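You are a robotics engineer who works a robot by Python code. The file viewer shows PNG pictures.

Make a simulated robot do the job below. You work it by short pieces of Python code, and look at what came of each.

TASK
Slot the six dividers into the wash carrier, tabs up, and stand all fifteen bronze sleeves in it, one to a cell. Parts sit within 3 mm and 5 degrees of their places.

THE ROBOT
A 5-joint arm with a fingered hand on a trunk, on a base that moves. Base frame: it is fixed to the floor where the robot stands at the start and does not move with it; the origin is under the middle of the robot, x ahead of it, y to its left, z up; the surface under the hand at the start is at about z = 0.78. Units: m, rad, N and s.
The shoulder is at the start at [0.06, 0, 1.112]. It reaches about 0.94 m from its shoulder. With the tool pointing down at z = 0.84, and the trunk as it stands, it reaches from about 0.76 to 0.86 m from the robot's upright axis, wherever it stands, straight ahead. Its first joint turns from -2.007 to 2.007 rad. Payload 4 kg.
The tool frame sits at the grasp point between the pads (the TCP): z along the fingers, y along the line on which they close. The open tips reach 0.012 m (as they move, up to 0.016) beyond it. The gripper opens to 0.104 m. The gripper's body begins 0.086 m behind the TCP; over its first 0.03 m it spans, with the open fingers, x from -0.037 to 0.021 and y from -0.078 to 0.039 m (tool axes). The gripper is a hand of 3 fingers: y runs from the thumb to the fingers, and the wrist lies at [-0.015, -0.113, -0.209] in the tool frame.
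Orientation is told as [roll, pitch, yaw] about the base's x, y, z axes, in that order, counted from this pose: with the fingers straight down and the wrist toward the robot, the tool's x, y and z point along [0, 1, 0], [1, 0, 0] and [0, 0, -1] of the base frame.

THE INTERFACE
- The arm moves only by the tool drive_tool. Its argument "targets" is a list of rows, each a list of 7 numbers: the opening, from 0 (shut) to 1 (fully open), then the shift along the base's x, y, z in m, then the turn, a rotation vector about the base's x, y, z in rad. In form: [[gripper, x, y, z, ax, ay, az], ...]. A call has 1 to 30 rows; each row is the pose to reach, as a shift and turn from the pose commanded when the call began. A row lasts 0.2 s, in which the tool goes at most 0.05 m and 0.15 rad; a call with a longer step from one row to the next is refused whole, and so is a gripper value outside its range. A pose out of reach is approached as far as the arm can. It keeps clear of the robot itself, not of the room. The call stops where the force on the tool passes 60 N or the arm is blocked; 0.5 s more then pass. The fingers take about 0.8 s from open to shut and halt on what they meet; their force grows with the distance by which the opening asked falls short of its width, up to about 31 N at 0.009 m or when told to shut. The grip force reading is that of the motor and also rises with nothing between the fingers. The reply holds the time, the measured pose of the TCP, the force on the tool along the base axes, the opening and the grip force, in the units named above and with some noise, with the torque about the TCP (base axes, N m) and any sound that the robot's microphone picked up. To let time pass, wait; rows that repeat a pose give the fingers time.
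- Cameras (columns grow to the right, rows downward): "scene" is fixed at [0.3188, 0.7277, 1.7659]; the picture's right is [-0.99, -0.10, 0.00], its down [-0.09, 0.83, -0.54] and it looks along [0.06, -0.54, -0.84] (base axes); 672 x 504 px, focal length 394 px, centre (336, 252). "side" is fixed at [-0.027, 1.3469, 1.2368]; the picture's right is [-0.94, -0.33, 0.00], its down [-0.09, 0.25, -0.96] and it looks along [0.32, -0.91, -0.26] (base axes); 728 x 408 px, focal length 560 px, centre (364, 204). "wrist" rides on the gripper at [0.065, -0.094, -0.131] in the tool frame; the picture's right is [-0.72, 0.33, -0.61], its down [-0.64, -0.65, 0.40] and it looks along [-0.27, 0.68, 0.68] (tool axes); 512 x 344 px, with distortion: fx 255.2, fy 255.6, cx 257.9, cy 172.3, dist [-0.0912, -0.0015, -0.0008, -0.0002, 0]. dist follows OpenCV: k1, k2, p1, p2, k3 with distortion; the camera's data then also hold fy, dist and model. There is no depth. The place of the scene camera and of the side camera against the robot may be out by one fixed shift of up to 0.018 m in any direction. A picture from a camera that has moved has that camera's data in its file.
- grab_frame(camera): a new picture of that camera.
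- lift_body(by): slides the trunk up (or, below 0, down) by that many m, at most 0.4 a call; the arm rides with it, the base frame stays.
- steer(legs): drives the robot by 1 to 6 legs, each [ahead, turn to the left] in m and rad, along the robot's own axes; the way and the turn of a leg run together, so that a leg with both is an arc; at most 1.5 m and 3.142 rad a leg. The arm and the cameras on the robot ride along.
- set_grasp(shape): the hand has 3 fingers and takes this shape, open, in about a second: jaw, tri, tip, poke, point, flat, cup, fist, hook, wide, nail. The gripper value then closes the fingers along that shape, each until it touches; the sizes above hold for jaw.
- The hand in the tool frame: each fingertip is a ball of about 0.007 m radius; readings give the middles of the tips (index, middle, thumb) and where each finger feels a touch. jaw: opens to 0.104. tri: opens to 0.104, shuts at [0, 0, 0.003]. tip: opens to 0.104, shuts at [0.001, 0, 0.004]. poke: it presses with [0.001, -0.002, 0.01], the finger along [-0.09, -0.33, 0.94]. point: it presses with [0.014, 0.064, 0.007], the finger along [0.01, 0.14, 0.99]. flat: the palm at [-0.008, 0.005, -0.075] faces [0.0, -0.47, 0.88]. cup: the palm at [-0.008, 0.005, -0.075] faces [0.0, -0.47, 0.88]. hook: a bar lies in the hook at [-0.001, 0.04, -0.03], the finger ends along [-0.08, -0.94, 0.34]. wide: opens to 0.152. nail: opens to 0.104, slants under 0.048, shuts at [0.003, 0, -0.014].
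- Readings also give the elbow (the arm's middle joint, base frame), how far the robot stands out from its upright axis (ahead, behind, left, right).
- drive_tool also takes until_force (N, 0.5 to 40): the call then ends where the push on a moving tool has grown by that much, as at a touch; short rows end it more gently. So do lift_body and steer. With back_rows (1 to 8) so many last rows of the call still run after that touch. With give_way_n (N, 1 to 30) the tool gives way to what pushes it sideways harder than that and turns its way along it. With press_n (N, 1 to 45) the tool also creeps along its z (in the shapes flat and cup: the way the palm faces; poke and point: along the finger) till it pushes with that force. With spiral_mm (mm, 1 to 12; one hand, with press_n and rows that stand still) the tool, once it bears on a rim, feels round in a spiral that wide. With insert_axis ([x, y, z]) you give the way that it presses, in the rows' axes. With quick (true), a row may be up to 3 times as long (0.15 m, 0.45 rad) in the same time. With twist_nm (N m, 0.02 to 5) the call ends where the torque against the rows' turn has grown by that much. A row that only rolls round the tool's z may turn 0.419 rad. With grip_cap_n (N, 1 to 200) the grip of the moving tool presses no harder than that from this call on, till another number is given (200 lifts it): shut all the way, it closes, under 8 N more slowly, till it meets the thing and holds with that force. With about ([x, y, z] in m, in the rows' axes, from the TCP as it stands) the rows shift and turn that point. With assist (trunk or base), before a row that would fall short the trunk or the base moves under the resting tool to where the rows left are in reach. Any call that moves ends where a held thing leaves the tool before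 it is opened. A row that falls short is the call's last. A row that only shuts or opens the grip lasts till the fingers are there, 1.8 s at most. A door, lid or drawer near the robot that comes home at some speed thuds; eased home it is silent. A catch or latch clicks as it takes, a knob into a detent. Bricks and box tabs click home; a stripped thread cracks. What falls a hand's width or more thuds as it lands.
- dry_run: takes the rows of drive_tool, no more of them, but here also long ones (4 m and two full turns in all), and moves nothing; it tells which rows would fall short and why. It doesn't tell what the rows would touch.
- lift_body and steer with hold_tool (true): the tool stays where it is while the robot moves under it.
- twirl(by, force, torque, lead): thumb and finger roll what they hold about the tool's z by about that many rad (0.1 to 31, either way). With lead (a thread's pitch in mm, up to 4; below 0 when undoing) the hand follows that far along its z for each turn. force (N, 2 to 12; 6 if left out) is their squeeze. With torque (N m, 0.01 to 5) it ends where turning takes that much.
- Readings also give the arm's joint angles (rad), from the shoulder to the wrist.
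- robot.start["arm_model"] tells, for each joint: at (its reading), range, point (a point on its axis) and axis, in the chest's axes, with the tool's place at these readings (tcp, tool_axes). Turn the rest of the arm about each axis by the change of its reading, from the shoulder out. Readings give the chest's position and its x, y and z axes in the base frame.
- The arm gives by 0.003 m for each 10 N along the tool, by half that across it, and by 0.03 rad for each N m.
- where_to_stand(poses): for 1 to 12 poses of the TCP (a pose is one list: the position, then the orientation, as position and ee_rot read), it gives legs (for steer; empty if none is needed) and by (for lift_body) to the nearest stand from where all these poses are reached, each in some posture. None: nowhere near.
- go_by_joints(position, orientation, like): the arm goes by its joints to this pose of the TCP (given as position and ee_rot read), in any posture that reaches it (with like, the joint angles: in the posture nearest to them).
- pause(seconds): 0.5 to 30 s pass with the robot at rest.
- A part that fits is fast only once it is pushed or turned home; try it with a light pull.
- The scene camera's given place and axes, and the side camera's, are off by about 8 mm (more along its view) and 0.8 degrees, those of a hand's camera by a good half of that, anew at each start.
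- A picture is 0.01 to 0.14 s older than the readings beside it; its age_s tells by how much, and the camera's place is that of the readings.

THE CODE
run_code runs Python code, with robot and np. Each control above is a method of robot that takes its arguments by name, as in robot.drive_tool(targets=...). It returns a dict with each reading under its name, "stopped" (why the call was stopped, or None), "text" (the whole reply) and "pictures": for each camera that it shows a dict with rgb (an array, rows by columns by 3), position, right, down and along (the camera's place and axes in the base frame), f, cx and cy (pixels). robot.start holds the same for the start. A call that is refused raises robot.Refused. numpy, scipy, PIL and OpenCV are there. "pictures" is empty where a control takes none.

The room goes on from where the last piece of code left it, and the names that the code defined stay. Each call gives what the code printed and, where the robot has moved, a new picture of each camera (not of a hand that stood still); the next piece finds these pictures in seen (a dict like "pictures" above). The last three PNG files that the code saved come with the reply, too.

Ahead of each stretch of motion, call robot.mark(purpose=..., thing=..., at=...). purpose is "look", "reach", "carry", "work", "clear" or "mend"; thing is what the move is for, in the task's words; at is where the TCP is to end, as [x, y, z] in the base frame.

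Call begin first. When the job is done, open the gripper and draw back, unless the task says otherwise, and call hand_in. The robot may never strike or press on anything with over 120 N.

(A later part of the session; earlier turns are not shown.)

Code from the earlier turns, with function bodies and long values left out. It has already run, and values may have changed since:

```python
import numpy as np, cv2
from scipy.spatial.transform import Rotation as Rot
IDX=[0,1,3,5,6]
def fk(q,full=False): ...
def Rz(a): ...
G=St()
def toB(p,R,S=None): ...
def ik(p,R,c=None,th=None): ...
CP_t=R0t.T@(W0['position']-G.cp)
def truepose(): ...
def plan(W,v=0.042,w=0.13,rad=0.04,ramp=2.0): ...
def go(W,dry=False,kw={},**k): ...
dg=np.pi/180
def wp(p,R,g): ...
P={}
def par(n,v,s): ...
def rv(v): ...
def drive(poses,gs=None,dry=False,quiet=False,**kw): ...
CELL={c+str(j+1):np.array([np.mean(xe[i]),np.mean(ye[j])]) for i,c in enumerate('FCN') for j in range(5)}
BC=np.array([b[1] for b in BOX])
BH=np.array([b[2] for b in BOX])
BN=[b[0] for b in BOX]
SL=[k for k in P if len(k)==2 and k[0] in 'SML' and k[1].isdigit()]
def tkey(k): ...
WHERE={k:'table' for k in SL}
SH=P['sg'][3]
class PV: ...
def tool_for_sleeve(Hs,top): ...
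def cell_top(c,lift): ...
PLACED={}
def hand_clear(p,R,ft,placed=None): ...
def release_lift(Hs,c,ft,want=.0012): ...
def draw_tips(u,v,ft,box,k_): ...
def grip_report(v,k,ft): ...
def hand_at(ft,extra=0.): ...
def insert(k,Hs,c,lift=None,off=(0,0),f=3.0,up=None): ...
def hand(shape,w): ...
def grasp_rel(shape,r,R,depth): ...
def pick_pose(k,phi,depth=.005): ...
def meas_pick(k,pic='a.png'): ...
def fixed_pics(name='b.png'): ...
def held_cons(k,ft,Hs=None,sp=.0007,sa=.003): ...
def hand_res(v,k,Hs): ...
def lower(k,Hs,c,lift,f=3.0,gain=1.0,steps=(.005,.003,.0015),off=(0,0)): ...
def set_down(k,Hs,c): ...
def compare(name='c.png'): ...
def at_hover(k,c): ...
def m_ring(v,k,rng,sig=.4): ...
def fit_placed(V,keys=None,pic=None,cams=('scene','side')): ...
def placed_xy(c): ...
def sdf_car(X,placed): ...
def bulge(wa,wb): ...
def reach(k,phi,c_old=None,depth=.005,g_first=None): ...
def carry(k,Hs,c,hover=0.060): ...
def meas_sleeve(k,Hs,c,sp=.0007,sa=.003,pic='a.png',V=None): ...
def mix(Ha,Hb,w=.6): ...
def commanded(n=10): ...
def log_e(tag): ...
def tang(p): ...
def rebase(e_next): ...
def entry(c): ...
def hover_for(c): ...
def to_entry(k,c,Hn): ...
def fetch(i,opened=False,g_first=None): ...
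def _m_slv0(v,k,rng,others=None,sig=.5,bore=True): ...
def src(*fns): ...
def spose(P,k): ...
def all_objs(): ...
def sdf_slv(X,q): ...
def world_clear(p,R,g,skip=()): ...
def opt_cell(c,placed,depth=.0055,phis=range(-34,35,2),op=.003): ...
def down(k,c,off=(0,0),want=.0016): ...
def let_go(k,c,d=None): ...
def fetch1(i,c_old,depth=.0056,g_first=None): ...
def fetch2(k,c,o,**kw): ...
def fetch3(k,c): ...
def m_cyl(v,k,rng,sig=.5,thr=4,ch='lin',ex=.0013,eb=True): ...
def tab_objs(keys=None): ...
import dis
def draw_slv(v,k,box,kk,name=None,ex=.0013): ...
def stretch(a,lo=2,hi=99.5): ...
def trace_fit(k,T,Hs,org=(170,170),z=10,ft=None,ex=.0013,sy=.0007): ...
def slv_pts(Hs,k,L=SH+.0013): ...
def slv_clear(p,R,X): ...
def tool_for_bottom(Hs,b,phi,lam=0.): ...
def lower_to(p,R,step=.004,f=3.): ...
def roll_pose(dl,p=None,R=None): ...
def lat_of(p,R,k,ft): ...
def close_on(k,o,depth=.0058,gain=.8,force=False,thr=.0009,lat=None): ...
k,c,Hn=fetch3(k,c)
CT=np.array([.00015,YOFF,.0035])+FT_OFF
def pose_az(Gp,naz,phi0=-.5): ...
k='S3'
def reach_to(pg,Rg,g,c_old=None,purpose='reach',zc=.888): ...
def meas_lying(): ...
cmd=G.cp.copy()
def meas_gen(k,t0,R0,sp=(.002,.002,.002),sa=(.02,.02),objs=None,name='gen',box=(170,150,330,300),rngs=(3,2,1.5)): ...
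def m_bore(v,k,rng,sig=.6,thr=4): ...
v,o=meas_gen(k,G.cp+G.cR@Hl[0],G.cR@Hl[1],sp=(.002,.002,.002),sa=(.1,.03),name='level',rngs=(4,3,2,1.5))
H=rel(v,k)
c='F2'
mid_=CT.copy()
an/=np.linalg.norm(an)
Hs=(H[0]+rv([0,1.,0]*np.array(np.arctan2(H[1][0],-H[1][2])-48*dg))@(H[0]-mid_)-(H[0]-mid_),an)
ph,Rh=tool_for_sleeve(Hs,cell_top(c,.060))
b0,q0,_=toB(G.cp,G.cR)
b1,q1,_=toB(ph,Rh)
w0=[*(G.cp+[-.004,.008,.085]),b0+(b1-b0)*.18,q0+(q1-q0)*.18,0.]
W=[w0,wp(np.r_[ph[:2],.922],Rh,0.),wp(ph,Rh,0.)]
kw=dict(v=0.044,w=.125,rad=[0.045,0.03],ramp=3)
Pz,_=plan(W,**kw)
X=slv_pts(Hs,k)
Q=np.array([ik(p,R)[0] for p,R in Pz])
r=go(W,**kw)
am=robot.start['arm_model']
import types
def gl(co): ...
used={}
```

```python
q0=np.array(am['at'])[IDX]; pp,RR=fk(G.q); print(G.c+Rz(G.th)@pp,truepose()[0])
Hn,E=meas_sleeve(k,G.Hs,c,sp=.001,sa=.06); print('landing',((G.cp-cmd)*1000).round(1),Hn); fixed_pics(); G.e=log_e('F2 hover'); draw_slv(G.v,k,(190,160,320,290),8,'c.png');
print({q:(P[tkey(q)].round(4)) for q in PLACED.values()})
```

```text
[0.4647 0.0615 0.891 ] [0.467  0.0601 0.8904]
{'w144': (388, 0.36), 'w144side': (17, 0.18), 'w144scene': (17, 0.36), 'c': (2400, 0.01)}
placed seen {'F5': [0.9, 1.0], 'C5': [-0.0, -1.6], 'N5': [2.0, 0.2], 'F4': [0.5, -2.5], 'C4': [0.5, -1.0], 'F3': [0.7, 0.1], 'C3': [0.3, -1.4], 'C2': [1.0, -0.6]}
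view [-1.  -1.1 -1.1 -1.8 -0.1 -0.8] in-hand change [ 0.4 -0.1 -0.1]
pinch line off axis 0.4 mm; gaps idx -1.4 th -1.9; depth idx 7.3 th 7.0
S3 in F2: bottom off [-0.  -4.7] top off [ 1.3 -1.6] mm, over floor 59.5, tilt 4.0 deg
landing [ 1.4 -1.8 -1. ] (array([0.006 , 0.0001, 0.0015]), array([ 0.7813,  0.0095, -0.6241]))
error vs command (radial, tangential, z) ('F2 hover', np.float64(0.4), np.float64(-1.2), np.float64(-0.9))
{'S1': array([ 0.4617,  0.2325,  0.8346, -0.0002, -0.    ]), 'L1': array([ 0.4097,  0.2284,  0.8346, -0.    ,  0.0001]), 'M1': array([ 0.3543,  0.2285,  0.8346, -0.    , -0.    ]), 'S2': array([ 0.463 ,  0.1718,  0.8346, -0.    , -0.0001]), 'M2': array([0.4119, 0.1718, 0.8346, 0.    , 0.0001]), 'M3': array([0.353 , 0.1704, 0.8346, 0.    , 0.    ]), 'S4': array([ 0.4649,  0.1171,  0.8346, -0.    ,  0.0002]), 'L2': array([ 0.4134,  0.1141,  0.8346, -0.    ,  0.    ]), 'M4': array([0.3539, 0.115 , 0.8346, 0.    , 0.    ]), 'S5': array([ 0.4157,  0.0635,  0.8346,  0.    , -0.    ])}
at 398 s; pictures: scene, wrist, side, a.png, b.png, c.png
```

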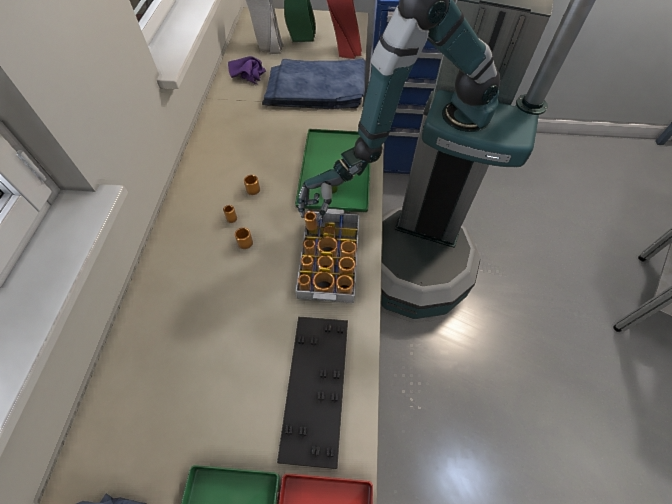

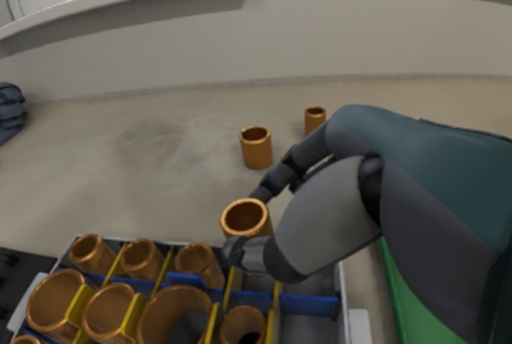

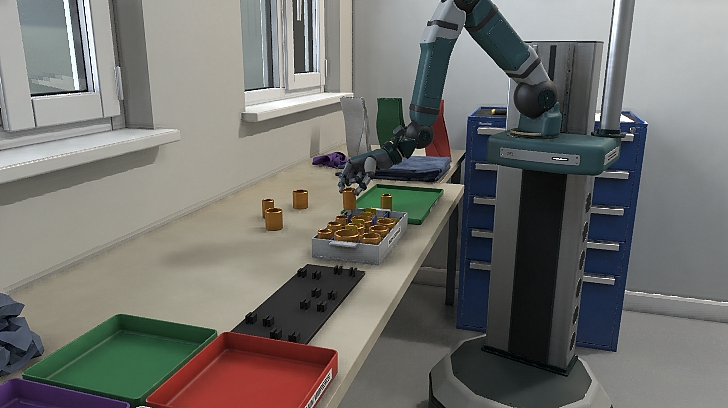

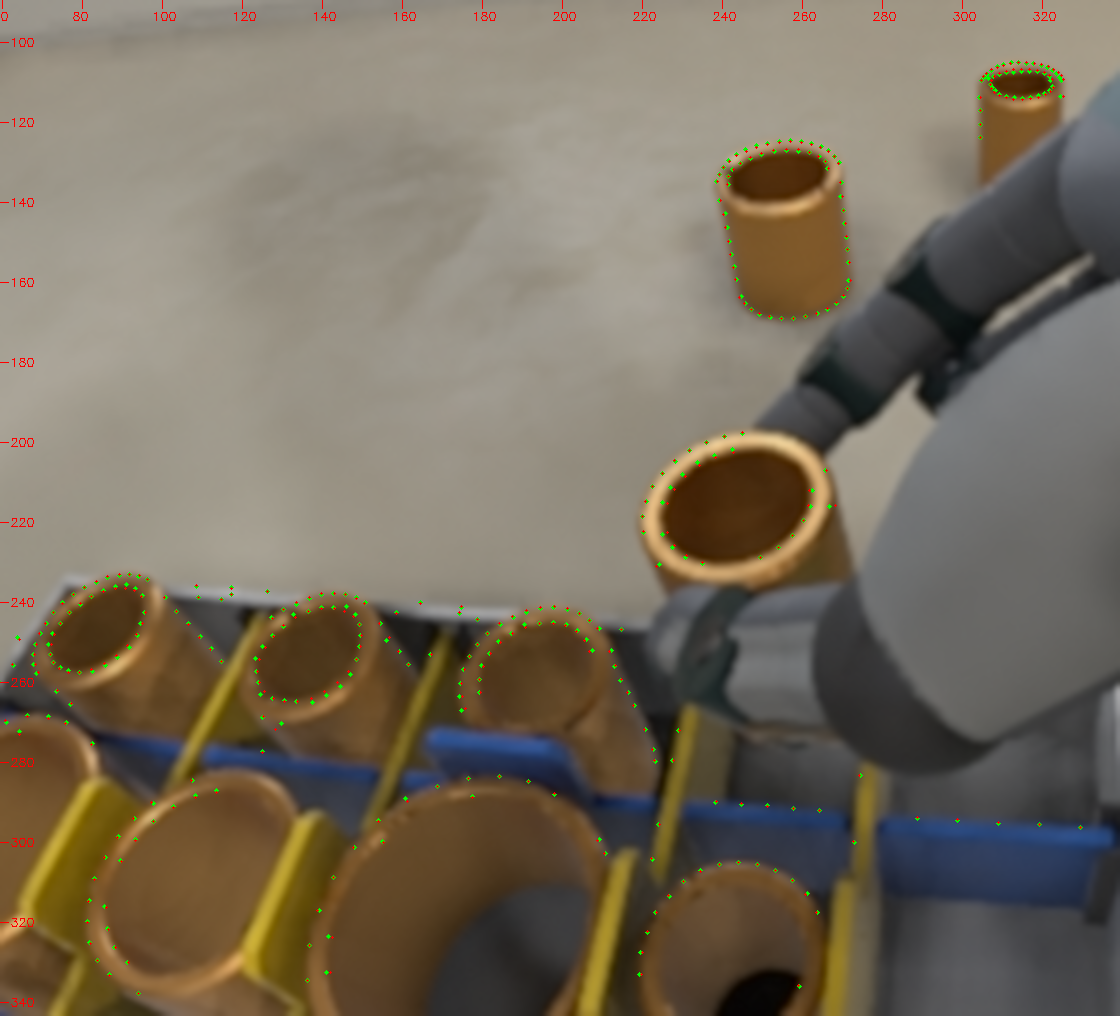

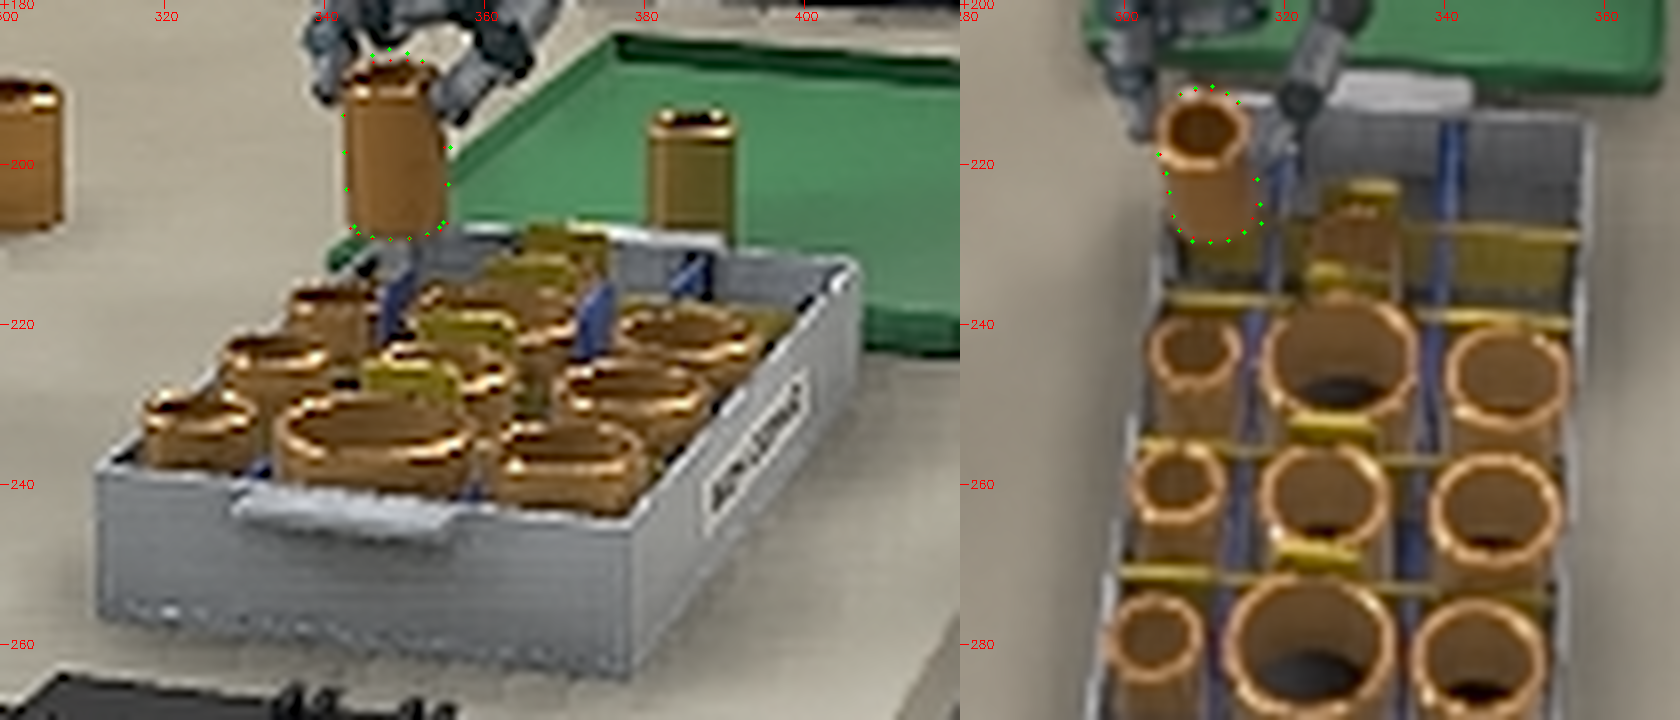

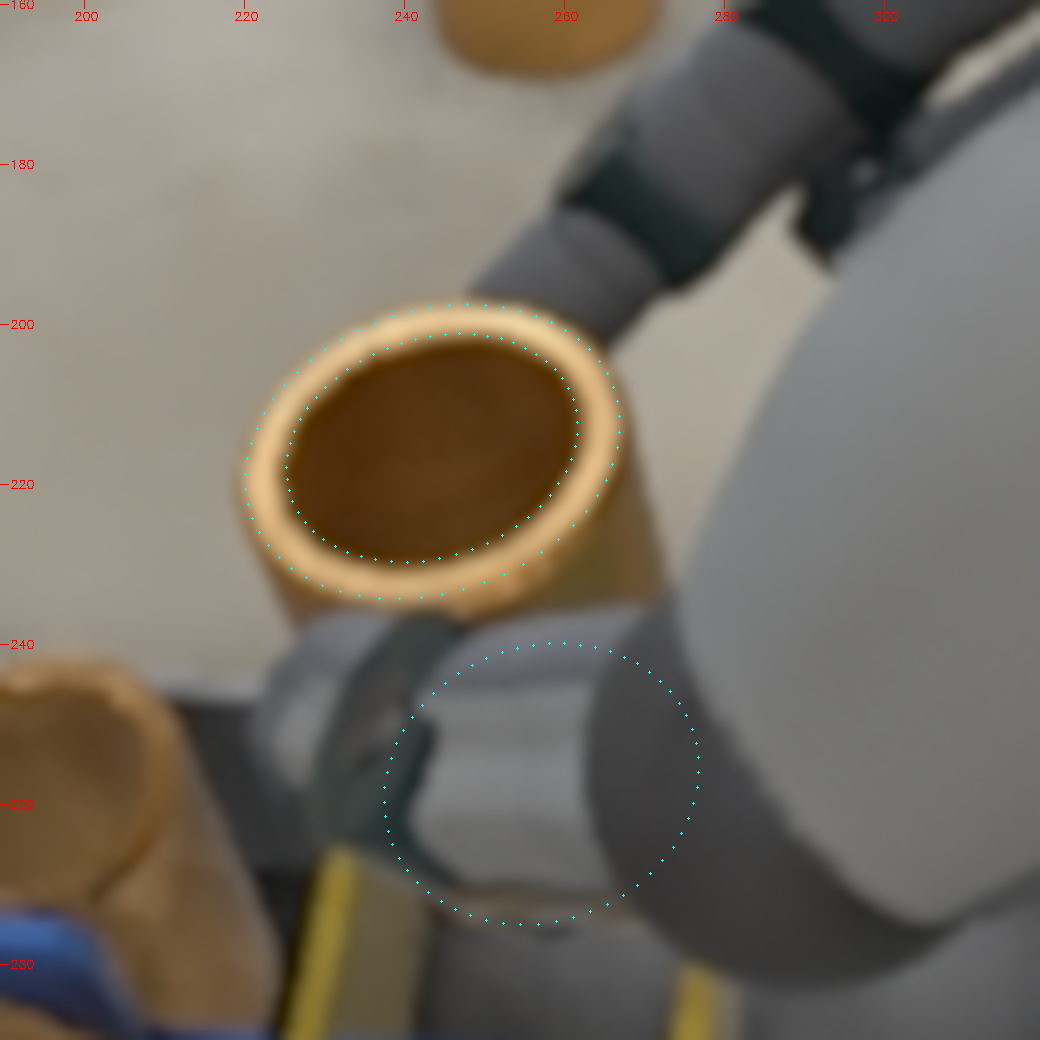

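```python
a=(Hn[1]+G.Hlev[1])/2; G.Hs=((Hn[0]+G.Hlev[0])/2,a/np.linalg.norm(a)); print(release_lift(G.Hs,c,G.r['fingertips'],want=.0008))
E=to_entry(k,c,G.Hs)
```

```text
(np.float64(0.006), (np.float64(0.001), 'wall:i0'))
move [ -0.6   1.  -15. ] [ 0.064 -0.026 -0.024]
{'stopped': None, 'time': 399.2, 'position': [0.4657, 0.0615, 0.874], 'ee_rot': [0.897, -0.004, -0.205], 'wrist_force': [0.4, 0.3, -1.7], 'moment': [-0.02, 0.0, -0.01], 'grip_width': 0.0287, 'grip_force': 13.9}
{'w145': (378, 0.38), 'w145side': (10, 0.47), 'w145scene': (17, 0.35), 'c': (2400, 0.01)}
placed seen {'F5': [1.0, 0.9], 'C5': [0.0, -1.5], 'N5': [1.8, 0.1], 'F4': [0.4, -2.1], 'C4': [0.6, -1.0], 'F3': [0.7, 0.2], 'C3': [0.2, -1.5], 'C2': [0.6, -0.6]}
view [-0.4  0.3 -0.6 -2.4 -1.2 -0.1] in-hand change [ 0.1 -0.1 -0.2]
pinch line off axis 0.4 mm; gaps idx -1.4 th -1.9; depth idx 7.3 th 7.0
S3 in F2: bottom off [ 0.2 -0.8] top off [ 0.4 -0.7] mm, over floor 44.4, tilt 0.2 deg
error vs command (radial, tangential, z) ('F2 entry', np.float64(0.2), np.float64(-1.0), np.float64(-1.2))
at 399 s; pictures: scene, wrist, side, a.png, b.png
```

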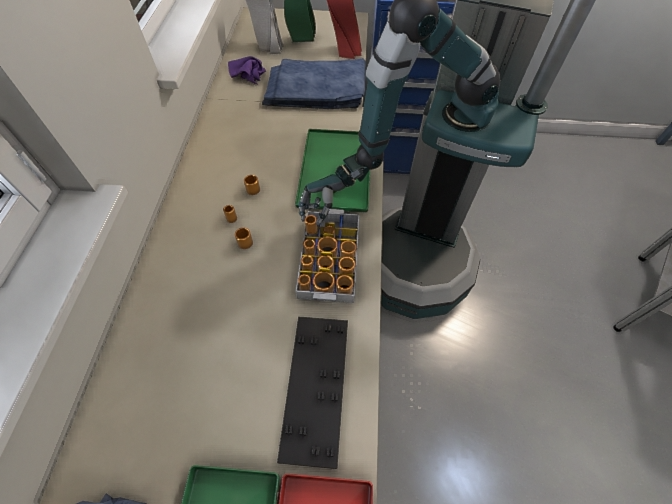

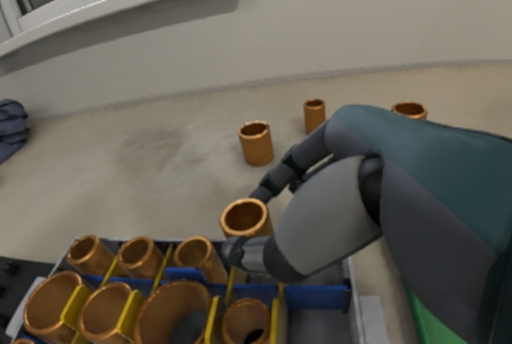

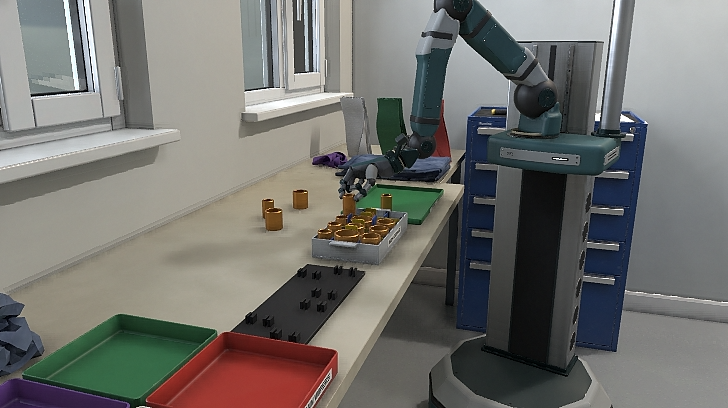

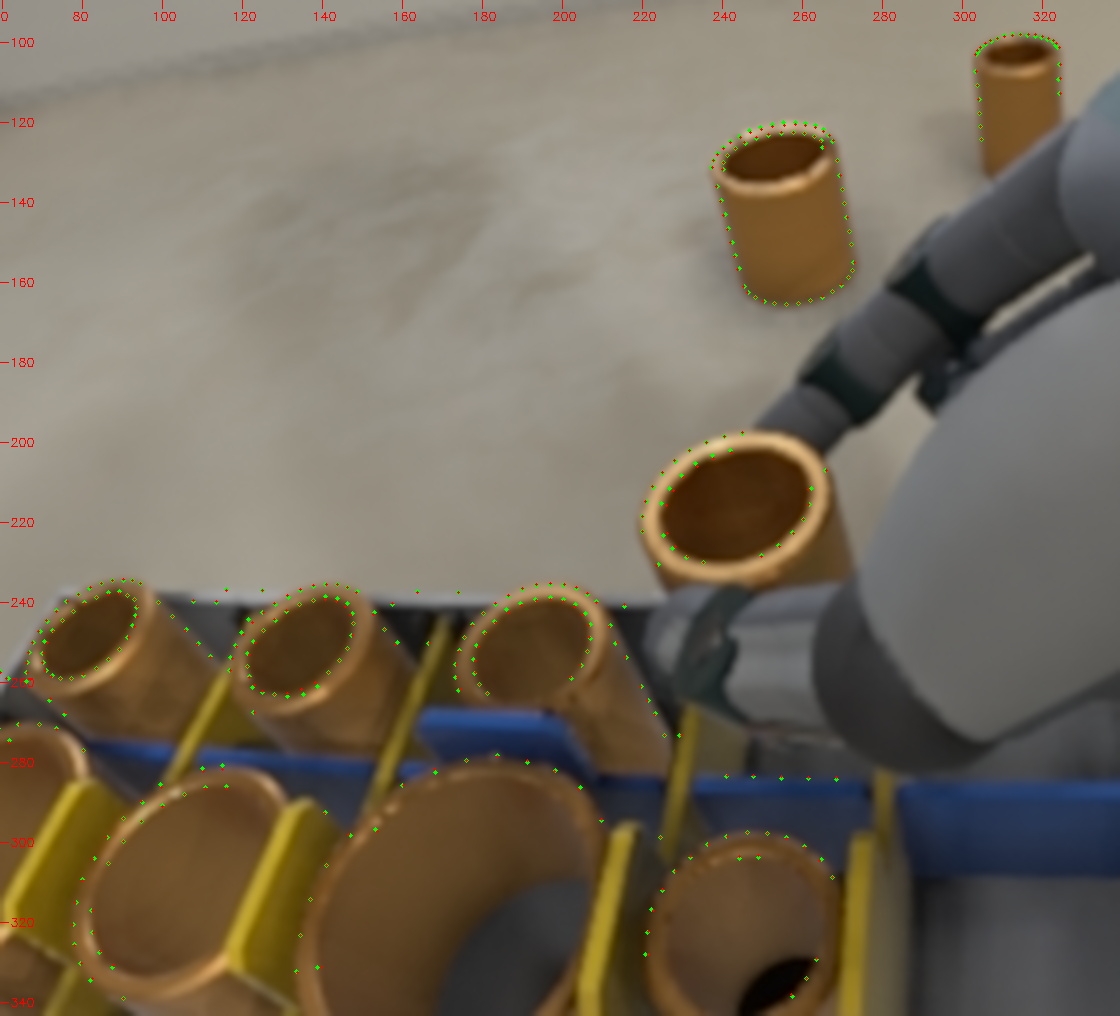

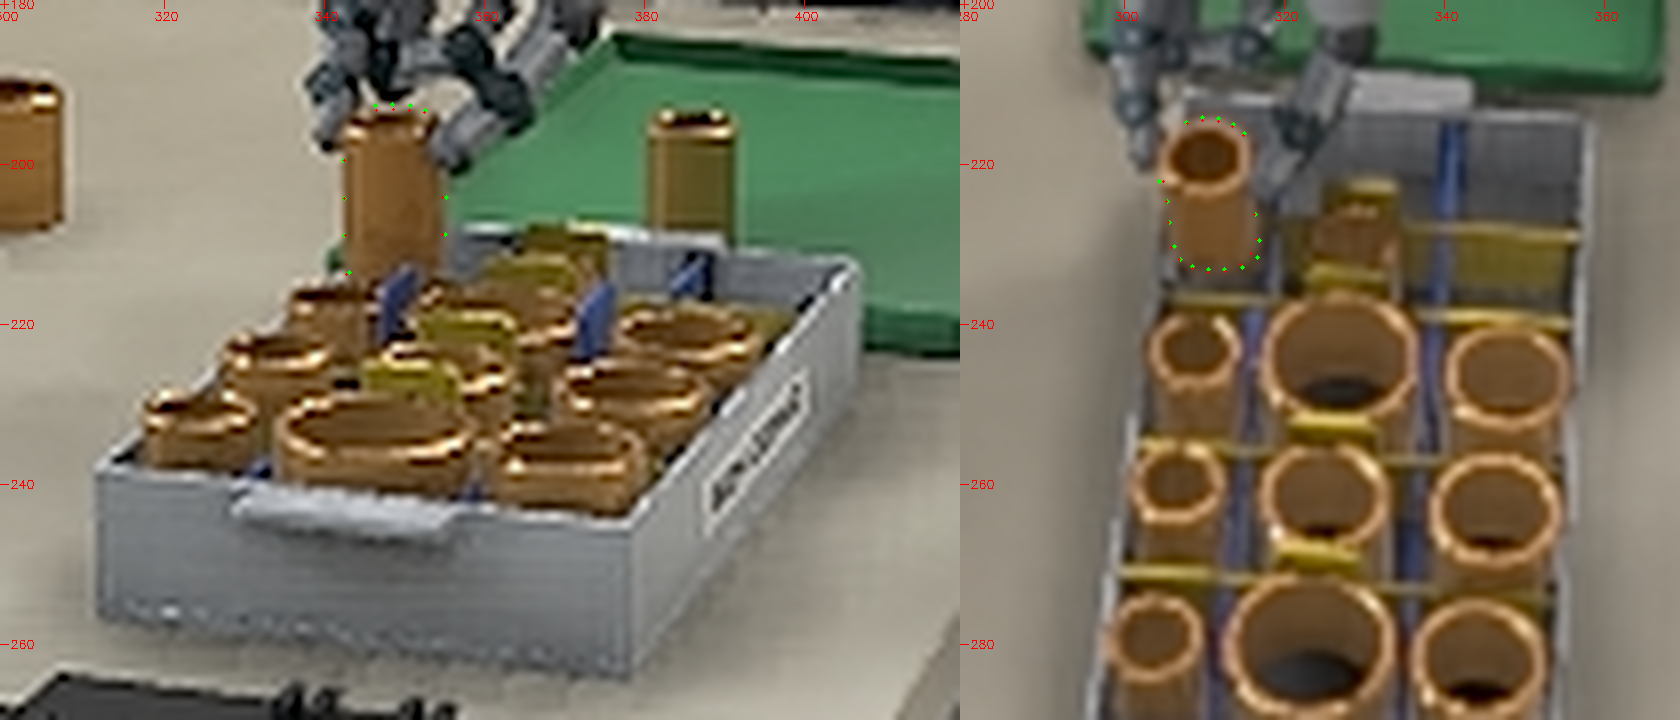

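```python
l,E=down(k,c,want=.0006)
```

```text
release lift 0.006 (np.float64(0.0008), 'wall:i0')
move [ -0.1   0.3 -38.3] [ 0.001 -0.003 -0.001]
{'stopped': 'stopped in row 4: the force on the tool changed by as much as was aske', 'time': 400.4, 'position': [0.4659, 0.0606, 0.8662], 'ee_rot': [0.903, -0.011, -0.206], 'wrist_force': [-0.2, 0.8, -0.9], 'moment': [0.01, -0.01, 0.01], 'grip_width': 0.0287, 'grip_force': 14.1}
{'w146': (399, 0.38), 'w146side': (9, 0.91), 'w146scene': (16, 0.47), 'c': (2400, 0.02)}
placed seen {'F5': [1.0, 0.8], 'C5': [-0.0, -1.5], 'N5': [1.8, -0.1], 'F4': [0.5, -2.1], 'C4': [0.5, -1.0], 'F3': [0.7, 0.2], 'C3': [-0.1, -1.3], 'C2': [0.1, -0.2]}
view [ 0.2 -0.7 -1.1 -2.5 -1.  -1.2] in-hand change [ 0.6 -0.1  0.1]
pinch line off axis 0.9 mm; gaps idx -1.3 th -2.3; depth idx 7.7 th 6.2
S3 in F2: bottom off [ 0.3 -0.7] top off [ 0.2 -0.8] mm, over floor 36.4, tilt 0.2 deg
error vs command (radial, tangential, z) ('F2 down', np.float64(-0.5), np.float64(-1.8), np.float64(0.7))
hand clearance (np.float64(0.0218), 'tab:t0') [[0.0013, 0.0155, 0.004], None, [0.0019, -0.0164, 0.0027]]
at 400 s; pictures: scene, wrist, side, a.png, b.png
```

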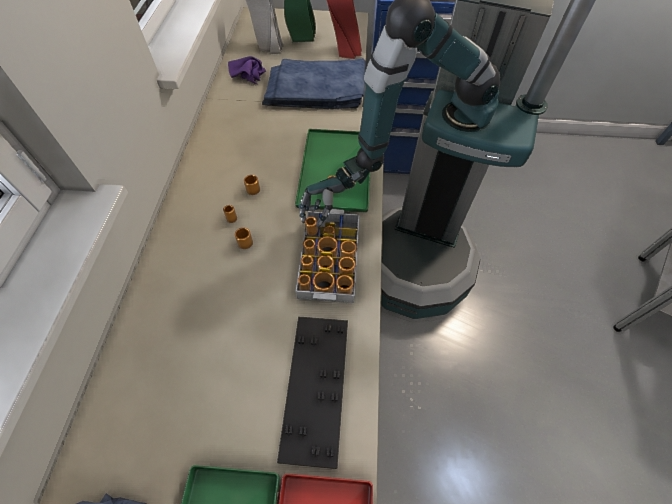

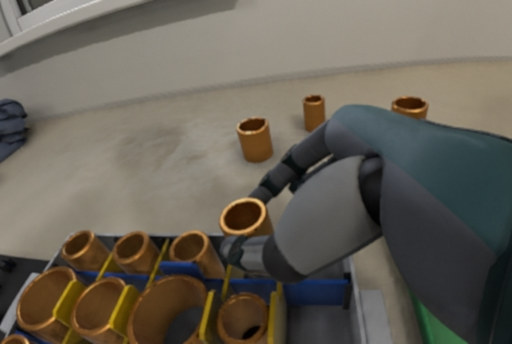

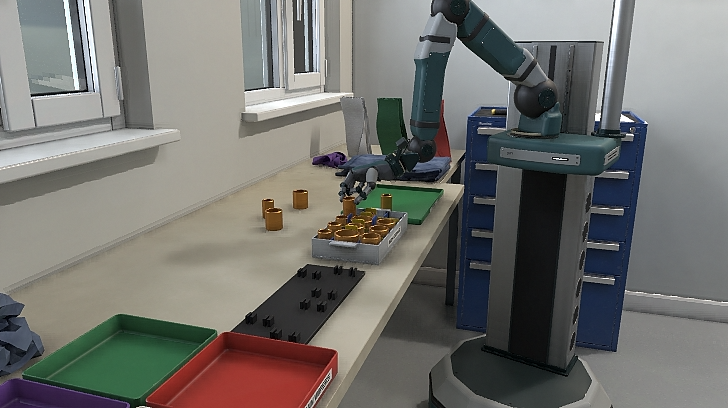

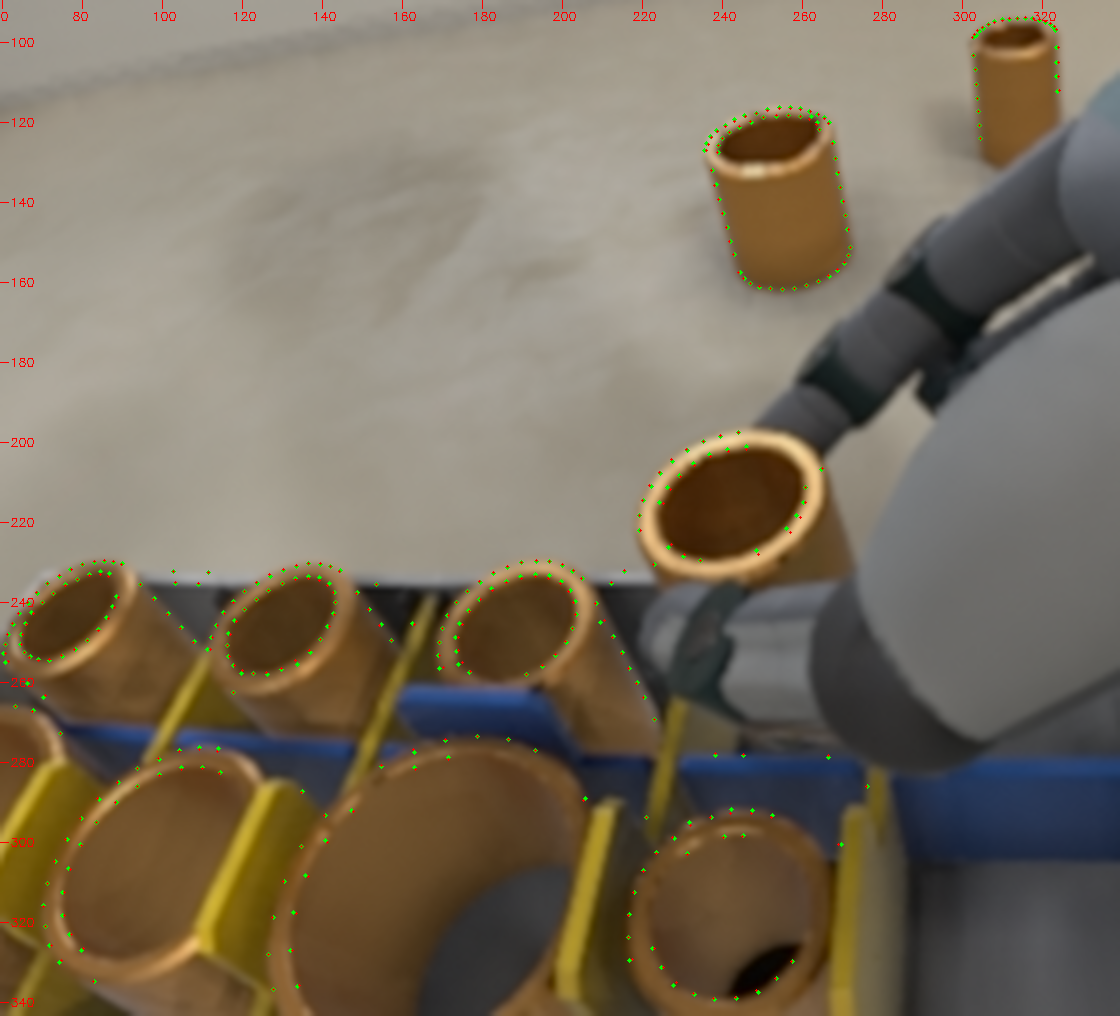

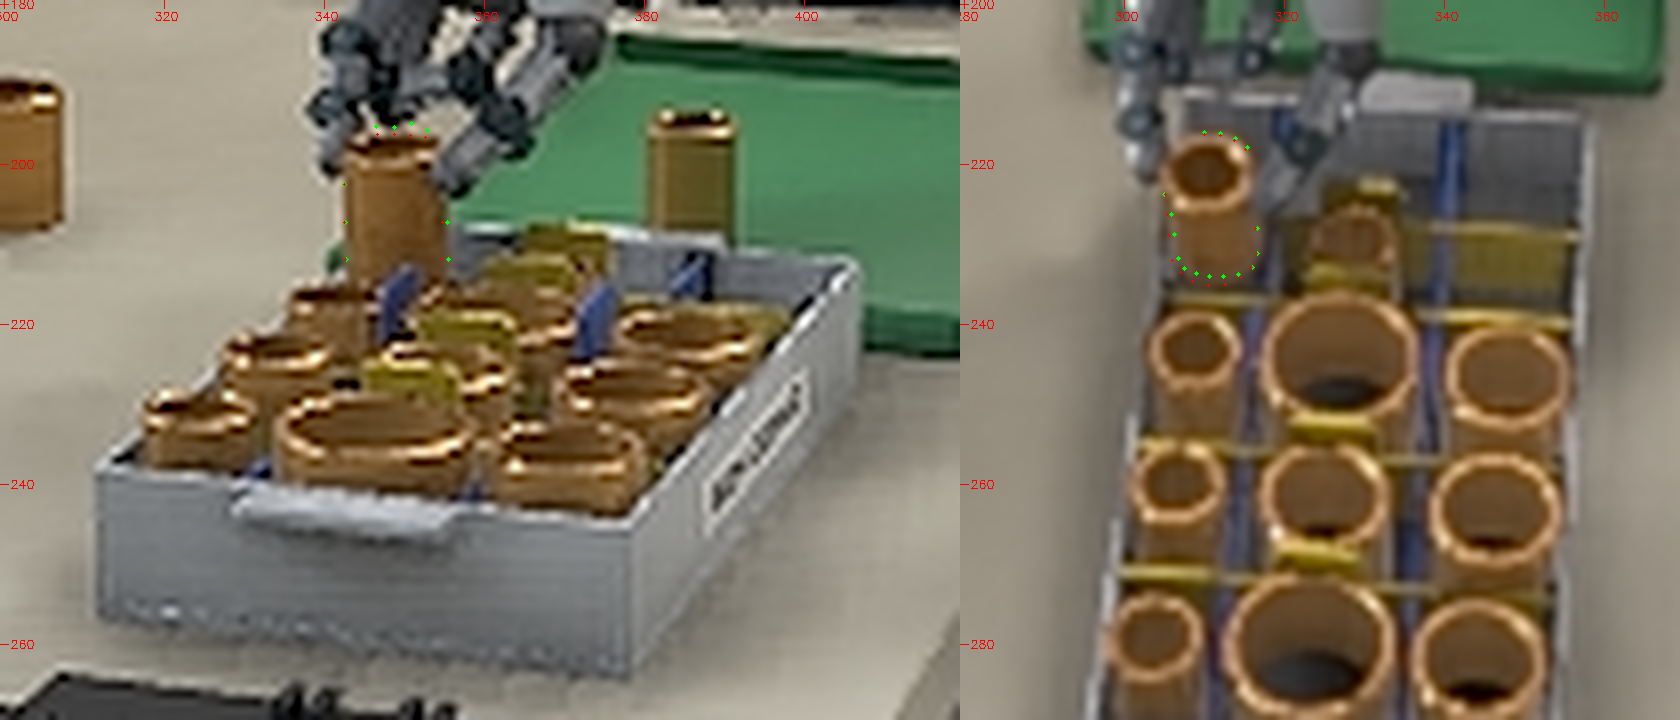

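```python
Hn,E=meas_sleeve(k,G.Hm,c,sp=.001,sa=.05); print(G.Hm,Hn); fixed_pics(); draw_slv(G.v,k,(190,160,320,290),8,'c.png')
for n_,c_,h_ in zip(BN,BC,BH):
    if n_ in('div','wall','rib') and (c_[0]>0 or h_[0]>.06) and (-.09<c_[1]<-.04 or h_[1]>.1): print(n_,((c_-h_)[:2]*1000-CELL[c]*1000).round(1),((c_+h_)[:2]*1000-CELL[c]*1000).round(1))
print(robot.pause.__doc__ if hasattr(robot.pause,'__doc__') else '')
```

```text
{'w147': (402, 0.37), 'w147side': (8, 0.46), 'w147scene': (15, 0.28), 'c': (2400, 0.03)}
placed seen {'F5': [1.0, 0.8], 'C5': [0.0, -1.6], 'N5': [1.9, -0.2], 'F4': [0.5, -2.1], 'C4': [0.6, -1.0], 'F3': [0.7, 0.2], 'C3': [-0.1, -1.4], 'C2': [0.1, -0.2]}
view [ 0.2 -0.7 -1.1 -2.5 -1.1 -1.3] in-hand change [ 1.1 -0.   0.2]
pinch line off axis 0.7 mm; gaps idx -1.4 th -2.2; depth idx 8.2 th 6.3
S3 in F2: bottom off [ 0.1 -4. ] top off [ 0.3 -0.4] mm, over floor 36.7, tilt 4.3 deg
(array([0.006 , 0.0001, 0.0016]), array([ 0.7808,  0.0103, -0.6247])) (array([0.007 , 0.    , 0.0018]), array([ 0.8279,  0.0017, -0.5609]))
wall [ 17.9 -71.9] [ 20.9 198.9]
div [-21.7 -68.9] [-17.7 195.9]
div [-132.6  -21.6] [ 17.9 -17.6]
div [-132.6   17.6] [17.9 21.6]
rib [ 11.9 -25.1] [ 17.9 -14.1]
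rib [11.9 14.1] [17.9 25.1]
None
at 400 s; pictures: a.png, b.png, c.png
```

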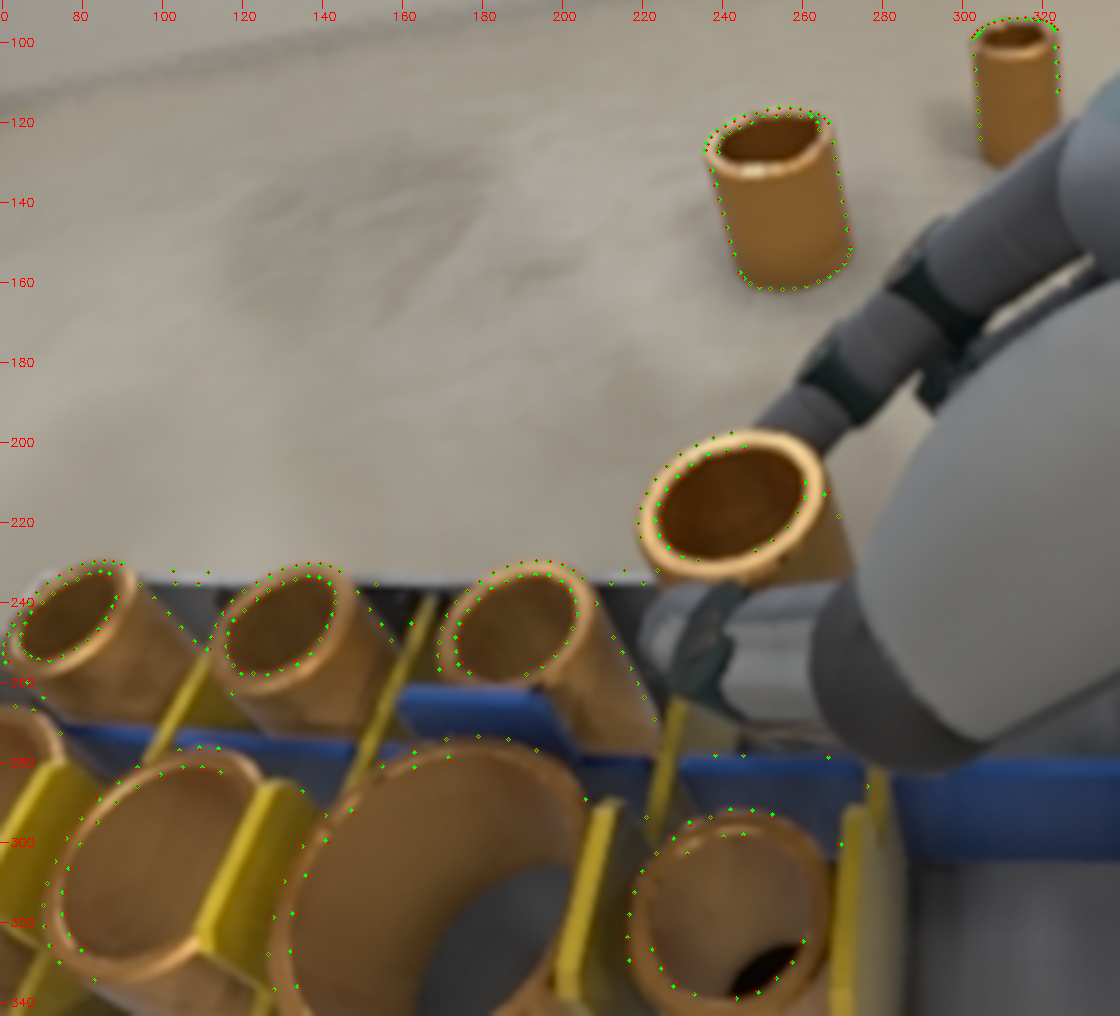

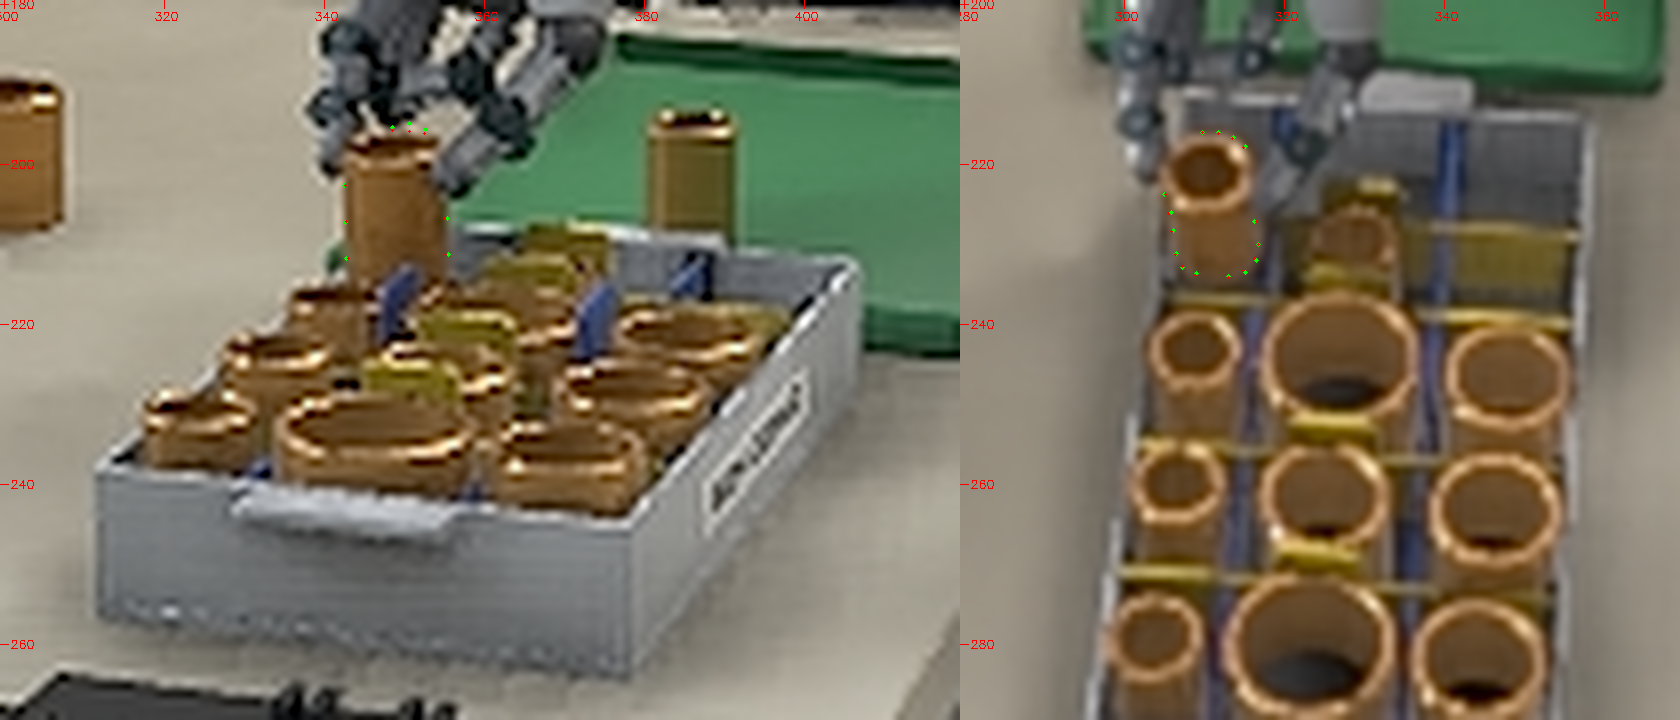

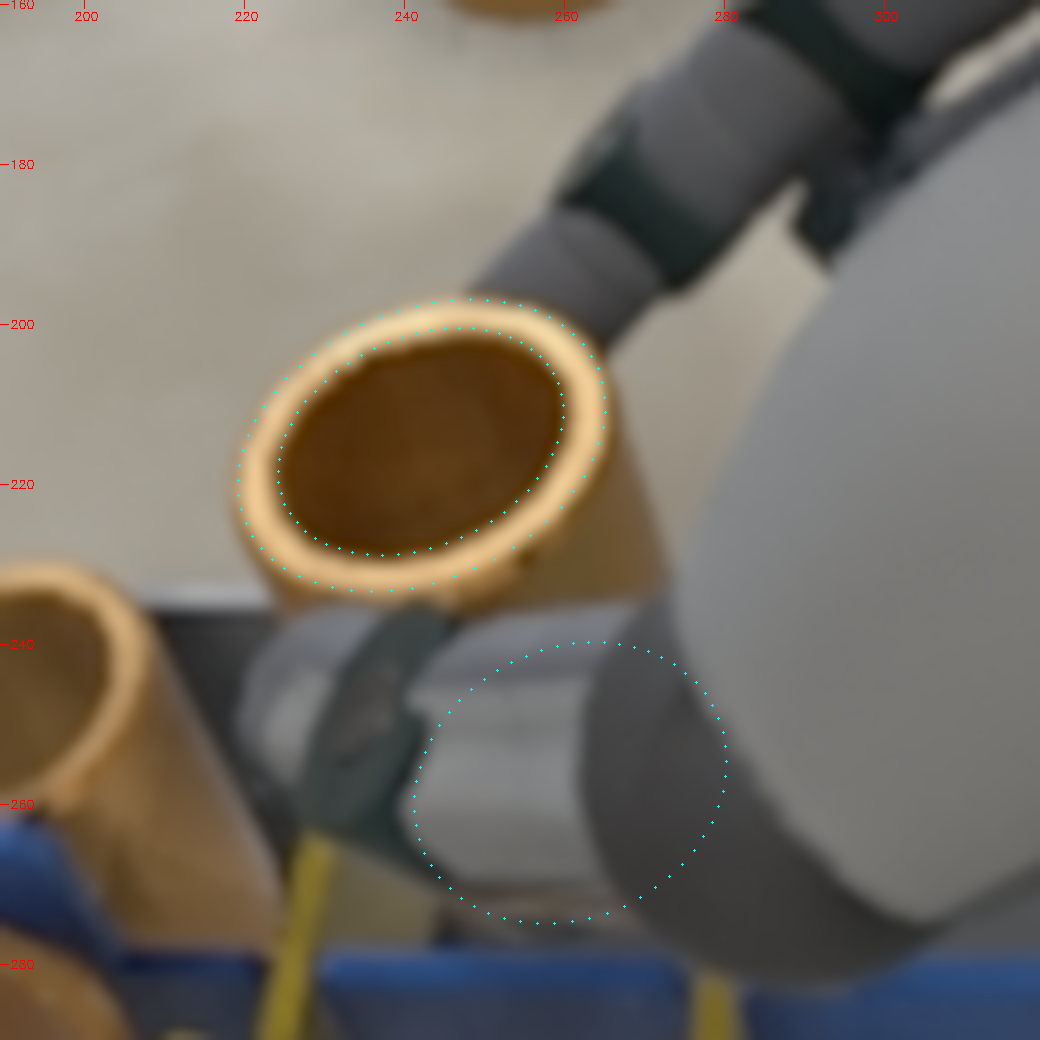

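```python
a=Hn[1]*[1,1,1]; Hm=(Hn[0],a/np.linalg.norm(a)); G.e=log_e('F2 touch'); eb=.0006*tang(G.cp); de=.35*(eb-G.e); de[2]=0; G.cp=G.cp+de
p,R=tool_for_bottom(Hm,cell_top(c,.0388)-[0,0,SH]+[0,.0002,0],54.8*dg); rvv=Rot.from_matrix(R@G.cR.T).as_rotvec(); print(((p-G.cp)*1000).round(1),rvv.round(3))
for l in(.005,.006,.007,.008): print(l,hand_clear(*tool_for_bottom(Hm,cell_top(c,l)-[0,0,SH],54.8*dg),G.r['fingertips']))
r=drive([(np.r_[G.cp[:2]+.3*(p-G.cp)[:2],p[2]],rv(rvv*.3)@G.cR),(p,R)],0.)
Hn2,E=meas_sleeve(k,Hm,c,sp=.001,sa=.03); print(Hn2); G.e=log_e('F2 entry'); fixed_pics()
```

```text
error vs command (radial, tangential, z) ('F2 touch', np.float64(-0.5), np.float64(-1.8), np.float64(0.7))
[0.2 1.  1.9] [ 0.056  0.001 -0.026]
0.005 (np.float64(-0.0011), 'wall:i0')
0.006 (np.float64(-0.0001), 'wall:i0')
0.007 (np.float64(0.0009), 'wall:i0')
0.008 (np.float64(0.0019), 'wall:i0')
{'stopped': None, 'time': 401.1, 'position': [0.4654, 0.0614, 0.8683], 'ee_rot': [0.955, 0.008, -0.231], 'wrist_force': [-1.0, -0.5, -1.8], 'moment': [0.02, 0.0, 0.0], 'grip_width': 0.0286, 'grip_force': 14.0}
{'w148': (387, 0.36), 'w148side': (7, 0.2), 'w148scene': (13, 0.32), 'c': (2400, 0.02)}
placed seen {'F5': [1.3, 1.0], 'C5': [0.3, -1.3], 'F4': [0.6, -2.1], 'C4': [0.6, -1.0], 'F3': [0.6, 0.1], 'C3': [0.0, -1.6], 'C2': [0.3, -0.6]}
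view [-1.6 -0.6 -0.9 -9.6 -5.2  4.3] in-hand change [-0.4 -0.1 -0.2]
pinch line off axis 1.1 mm; gaps idx -1.3 th -1.8; depth idx 7.8 th 7.4
S3 in F2: bottom off [0.4 1.2] top off [0.6 0.7] mm, over floor 36.9, tilt 0.7 deg
(array([ 0.0066, -0.    ,  0.0016]), array([ 0.8058,  0.0068, -0.5922]))
error vs command (radial, tangential, z) ('F2 entry', np.float64(-0.1), np.float64(-1.3), np.float64(-1.0))
at 401 s; pictures: scene, wrist, side, a.png, b.png
```

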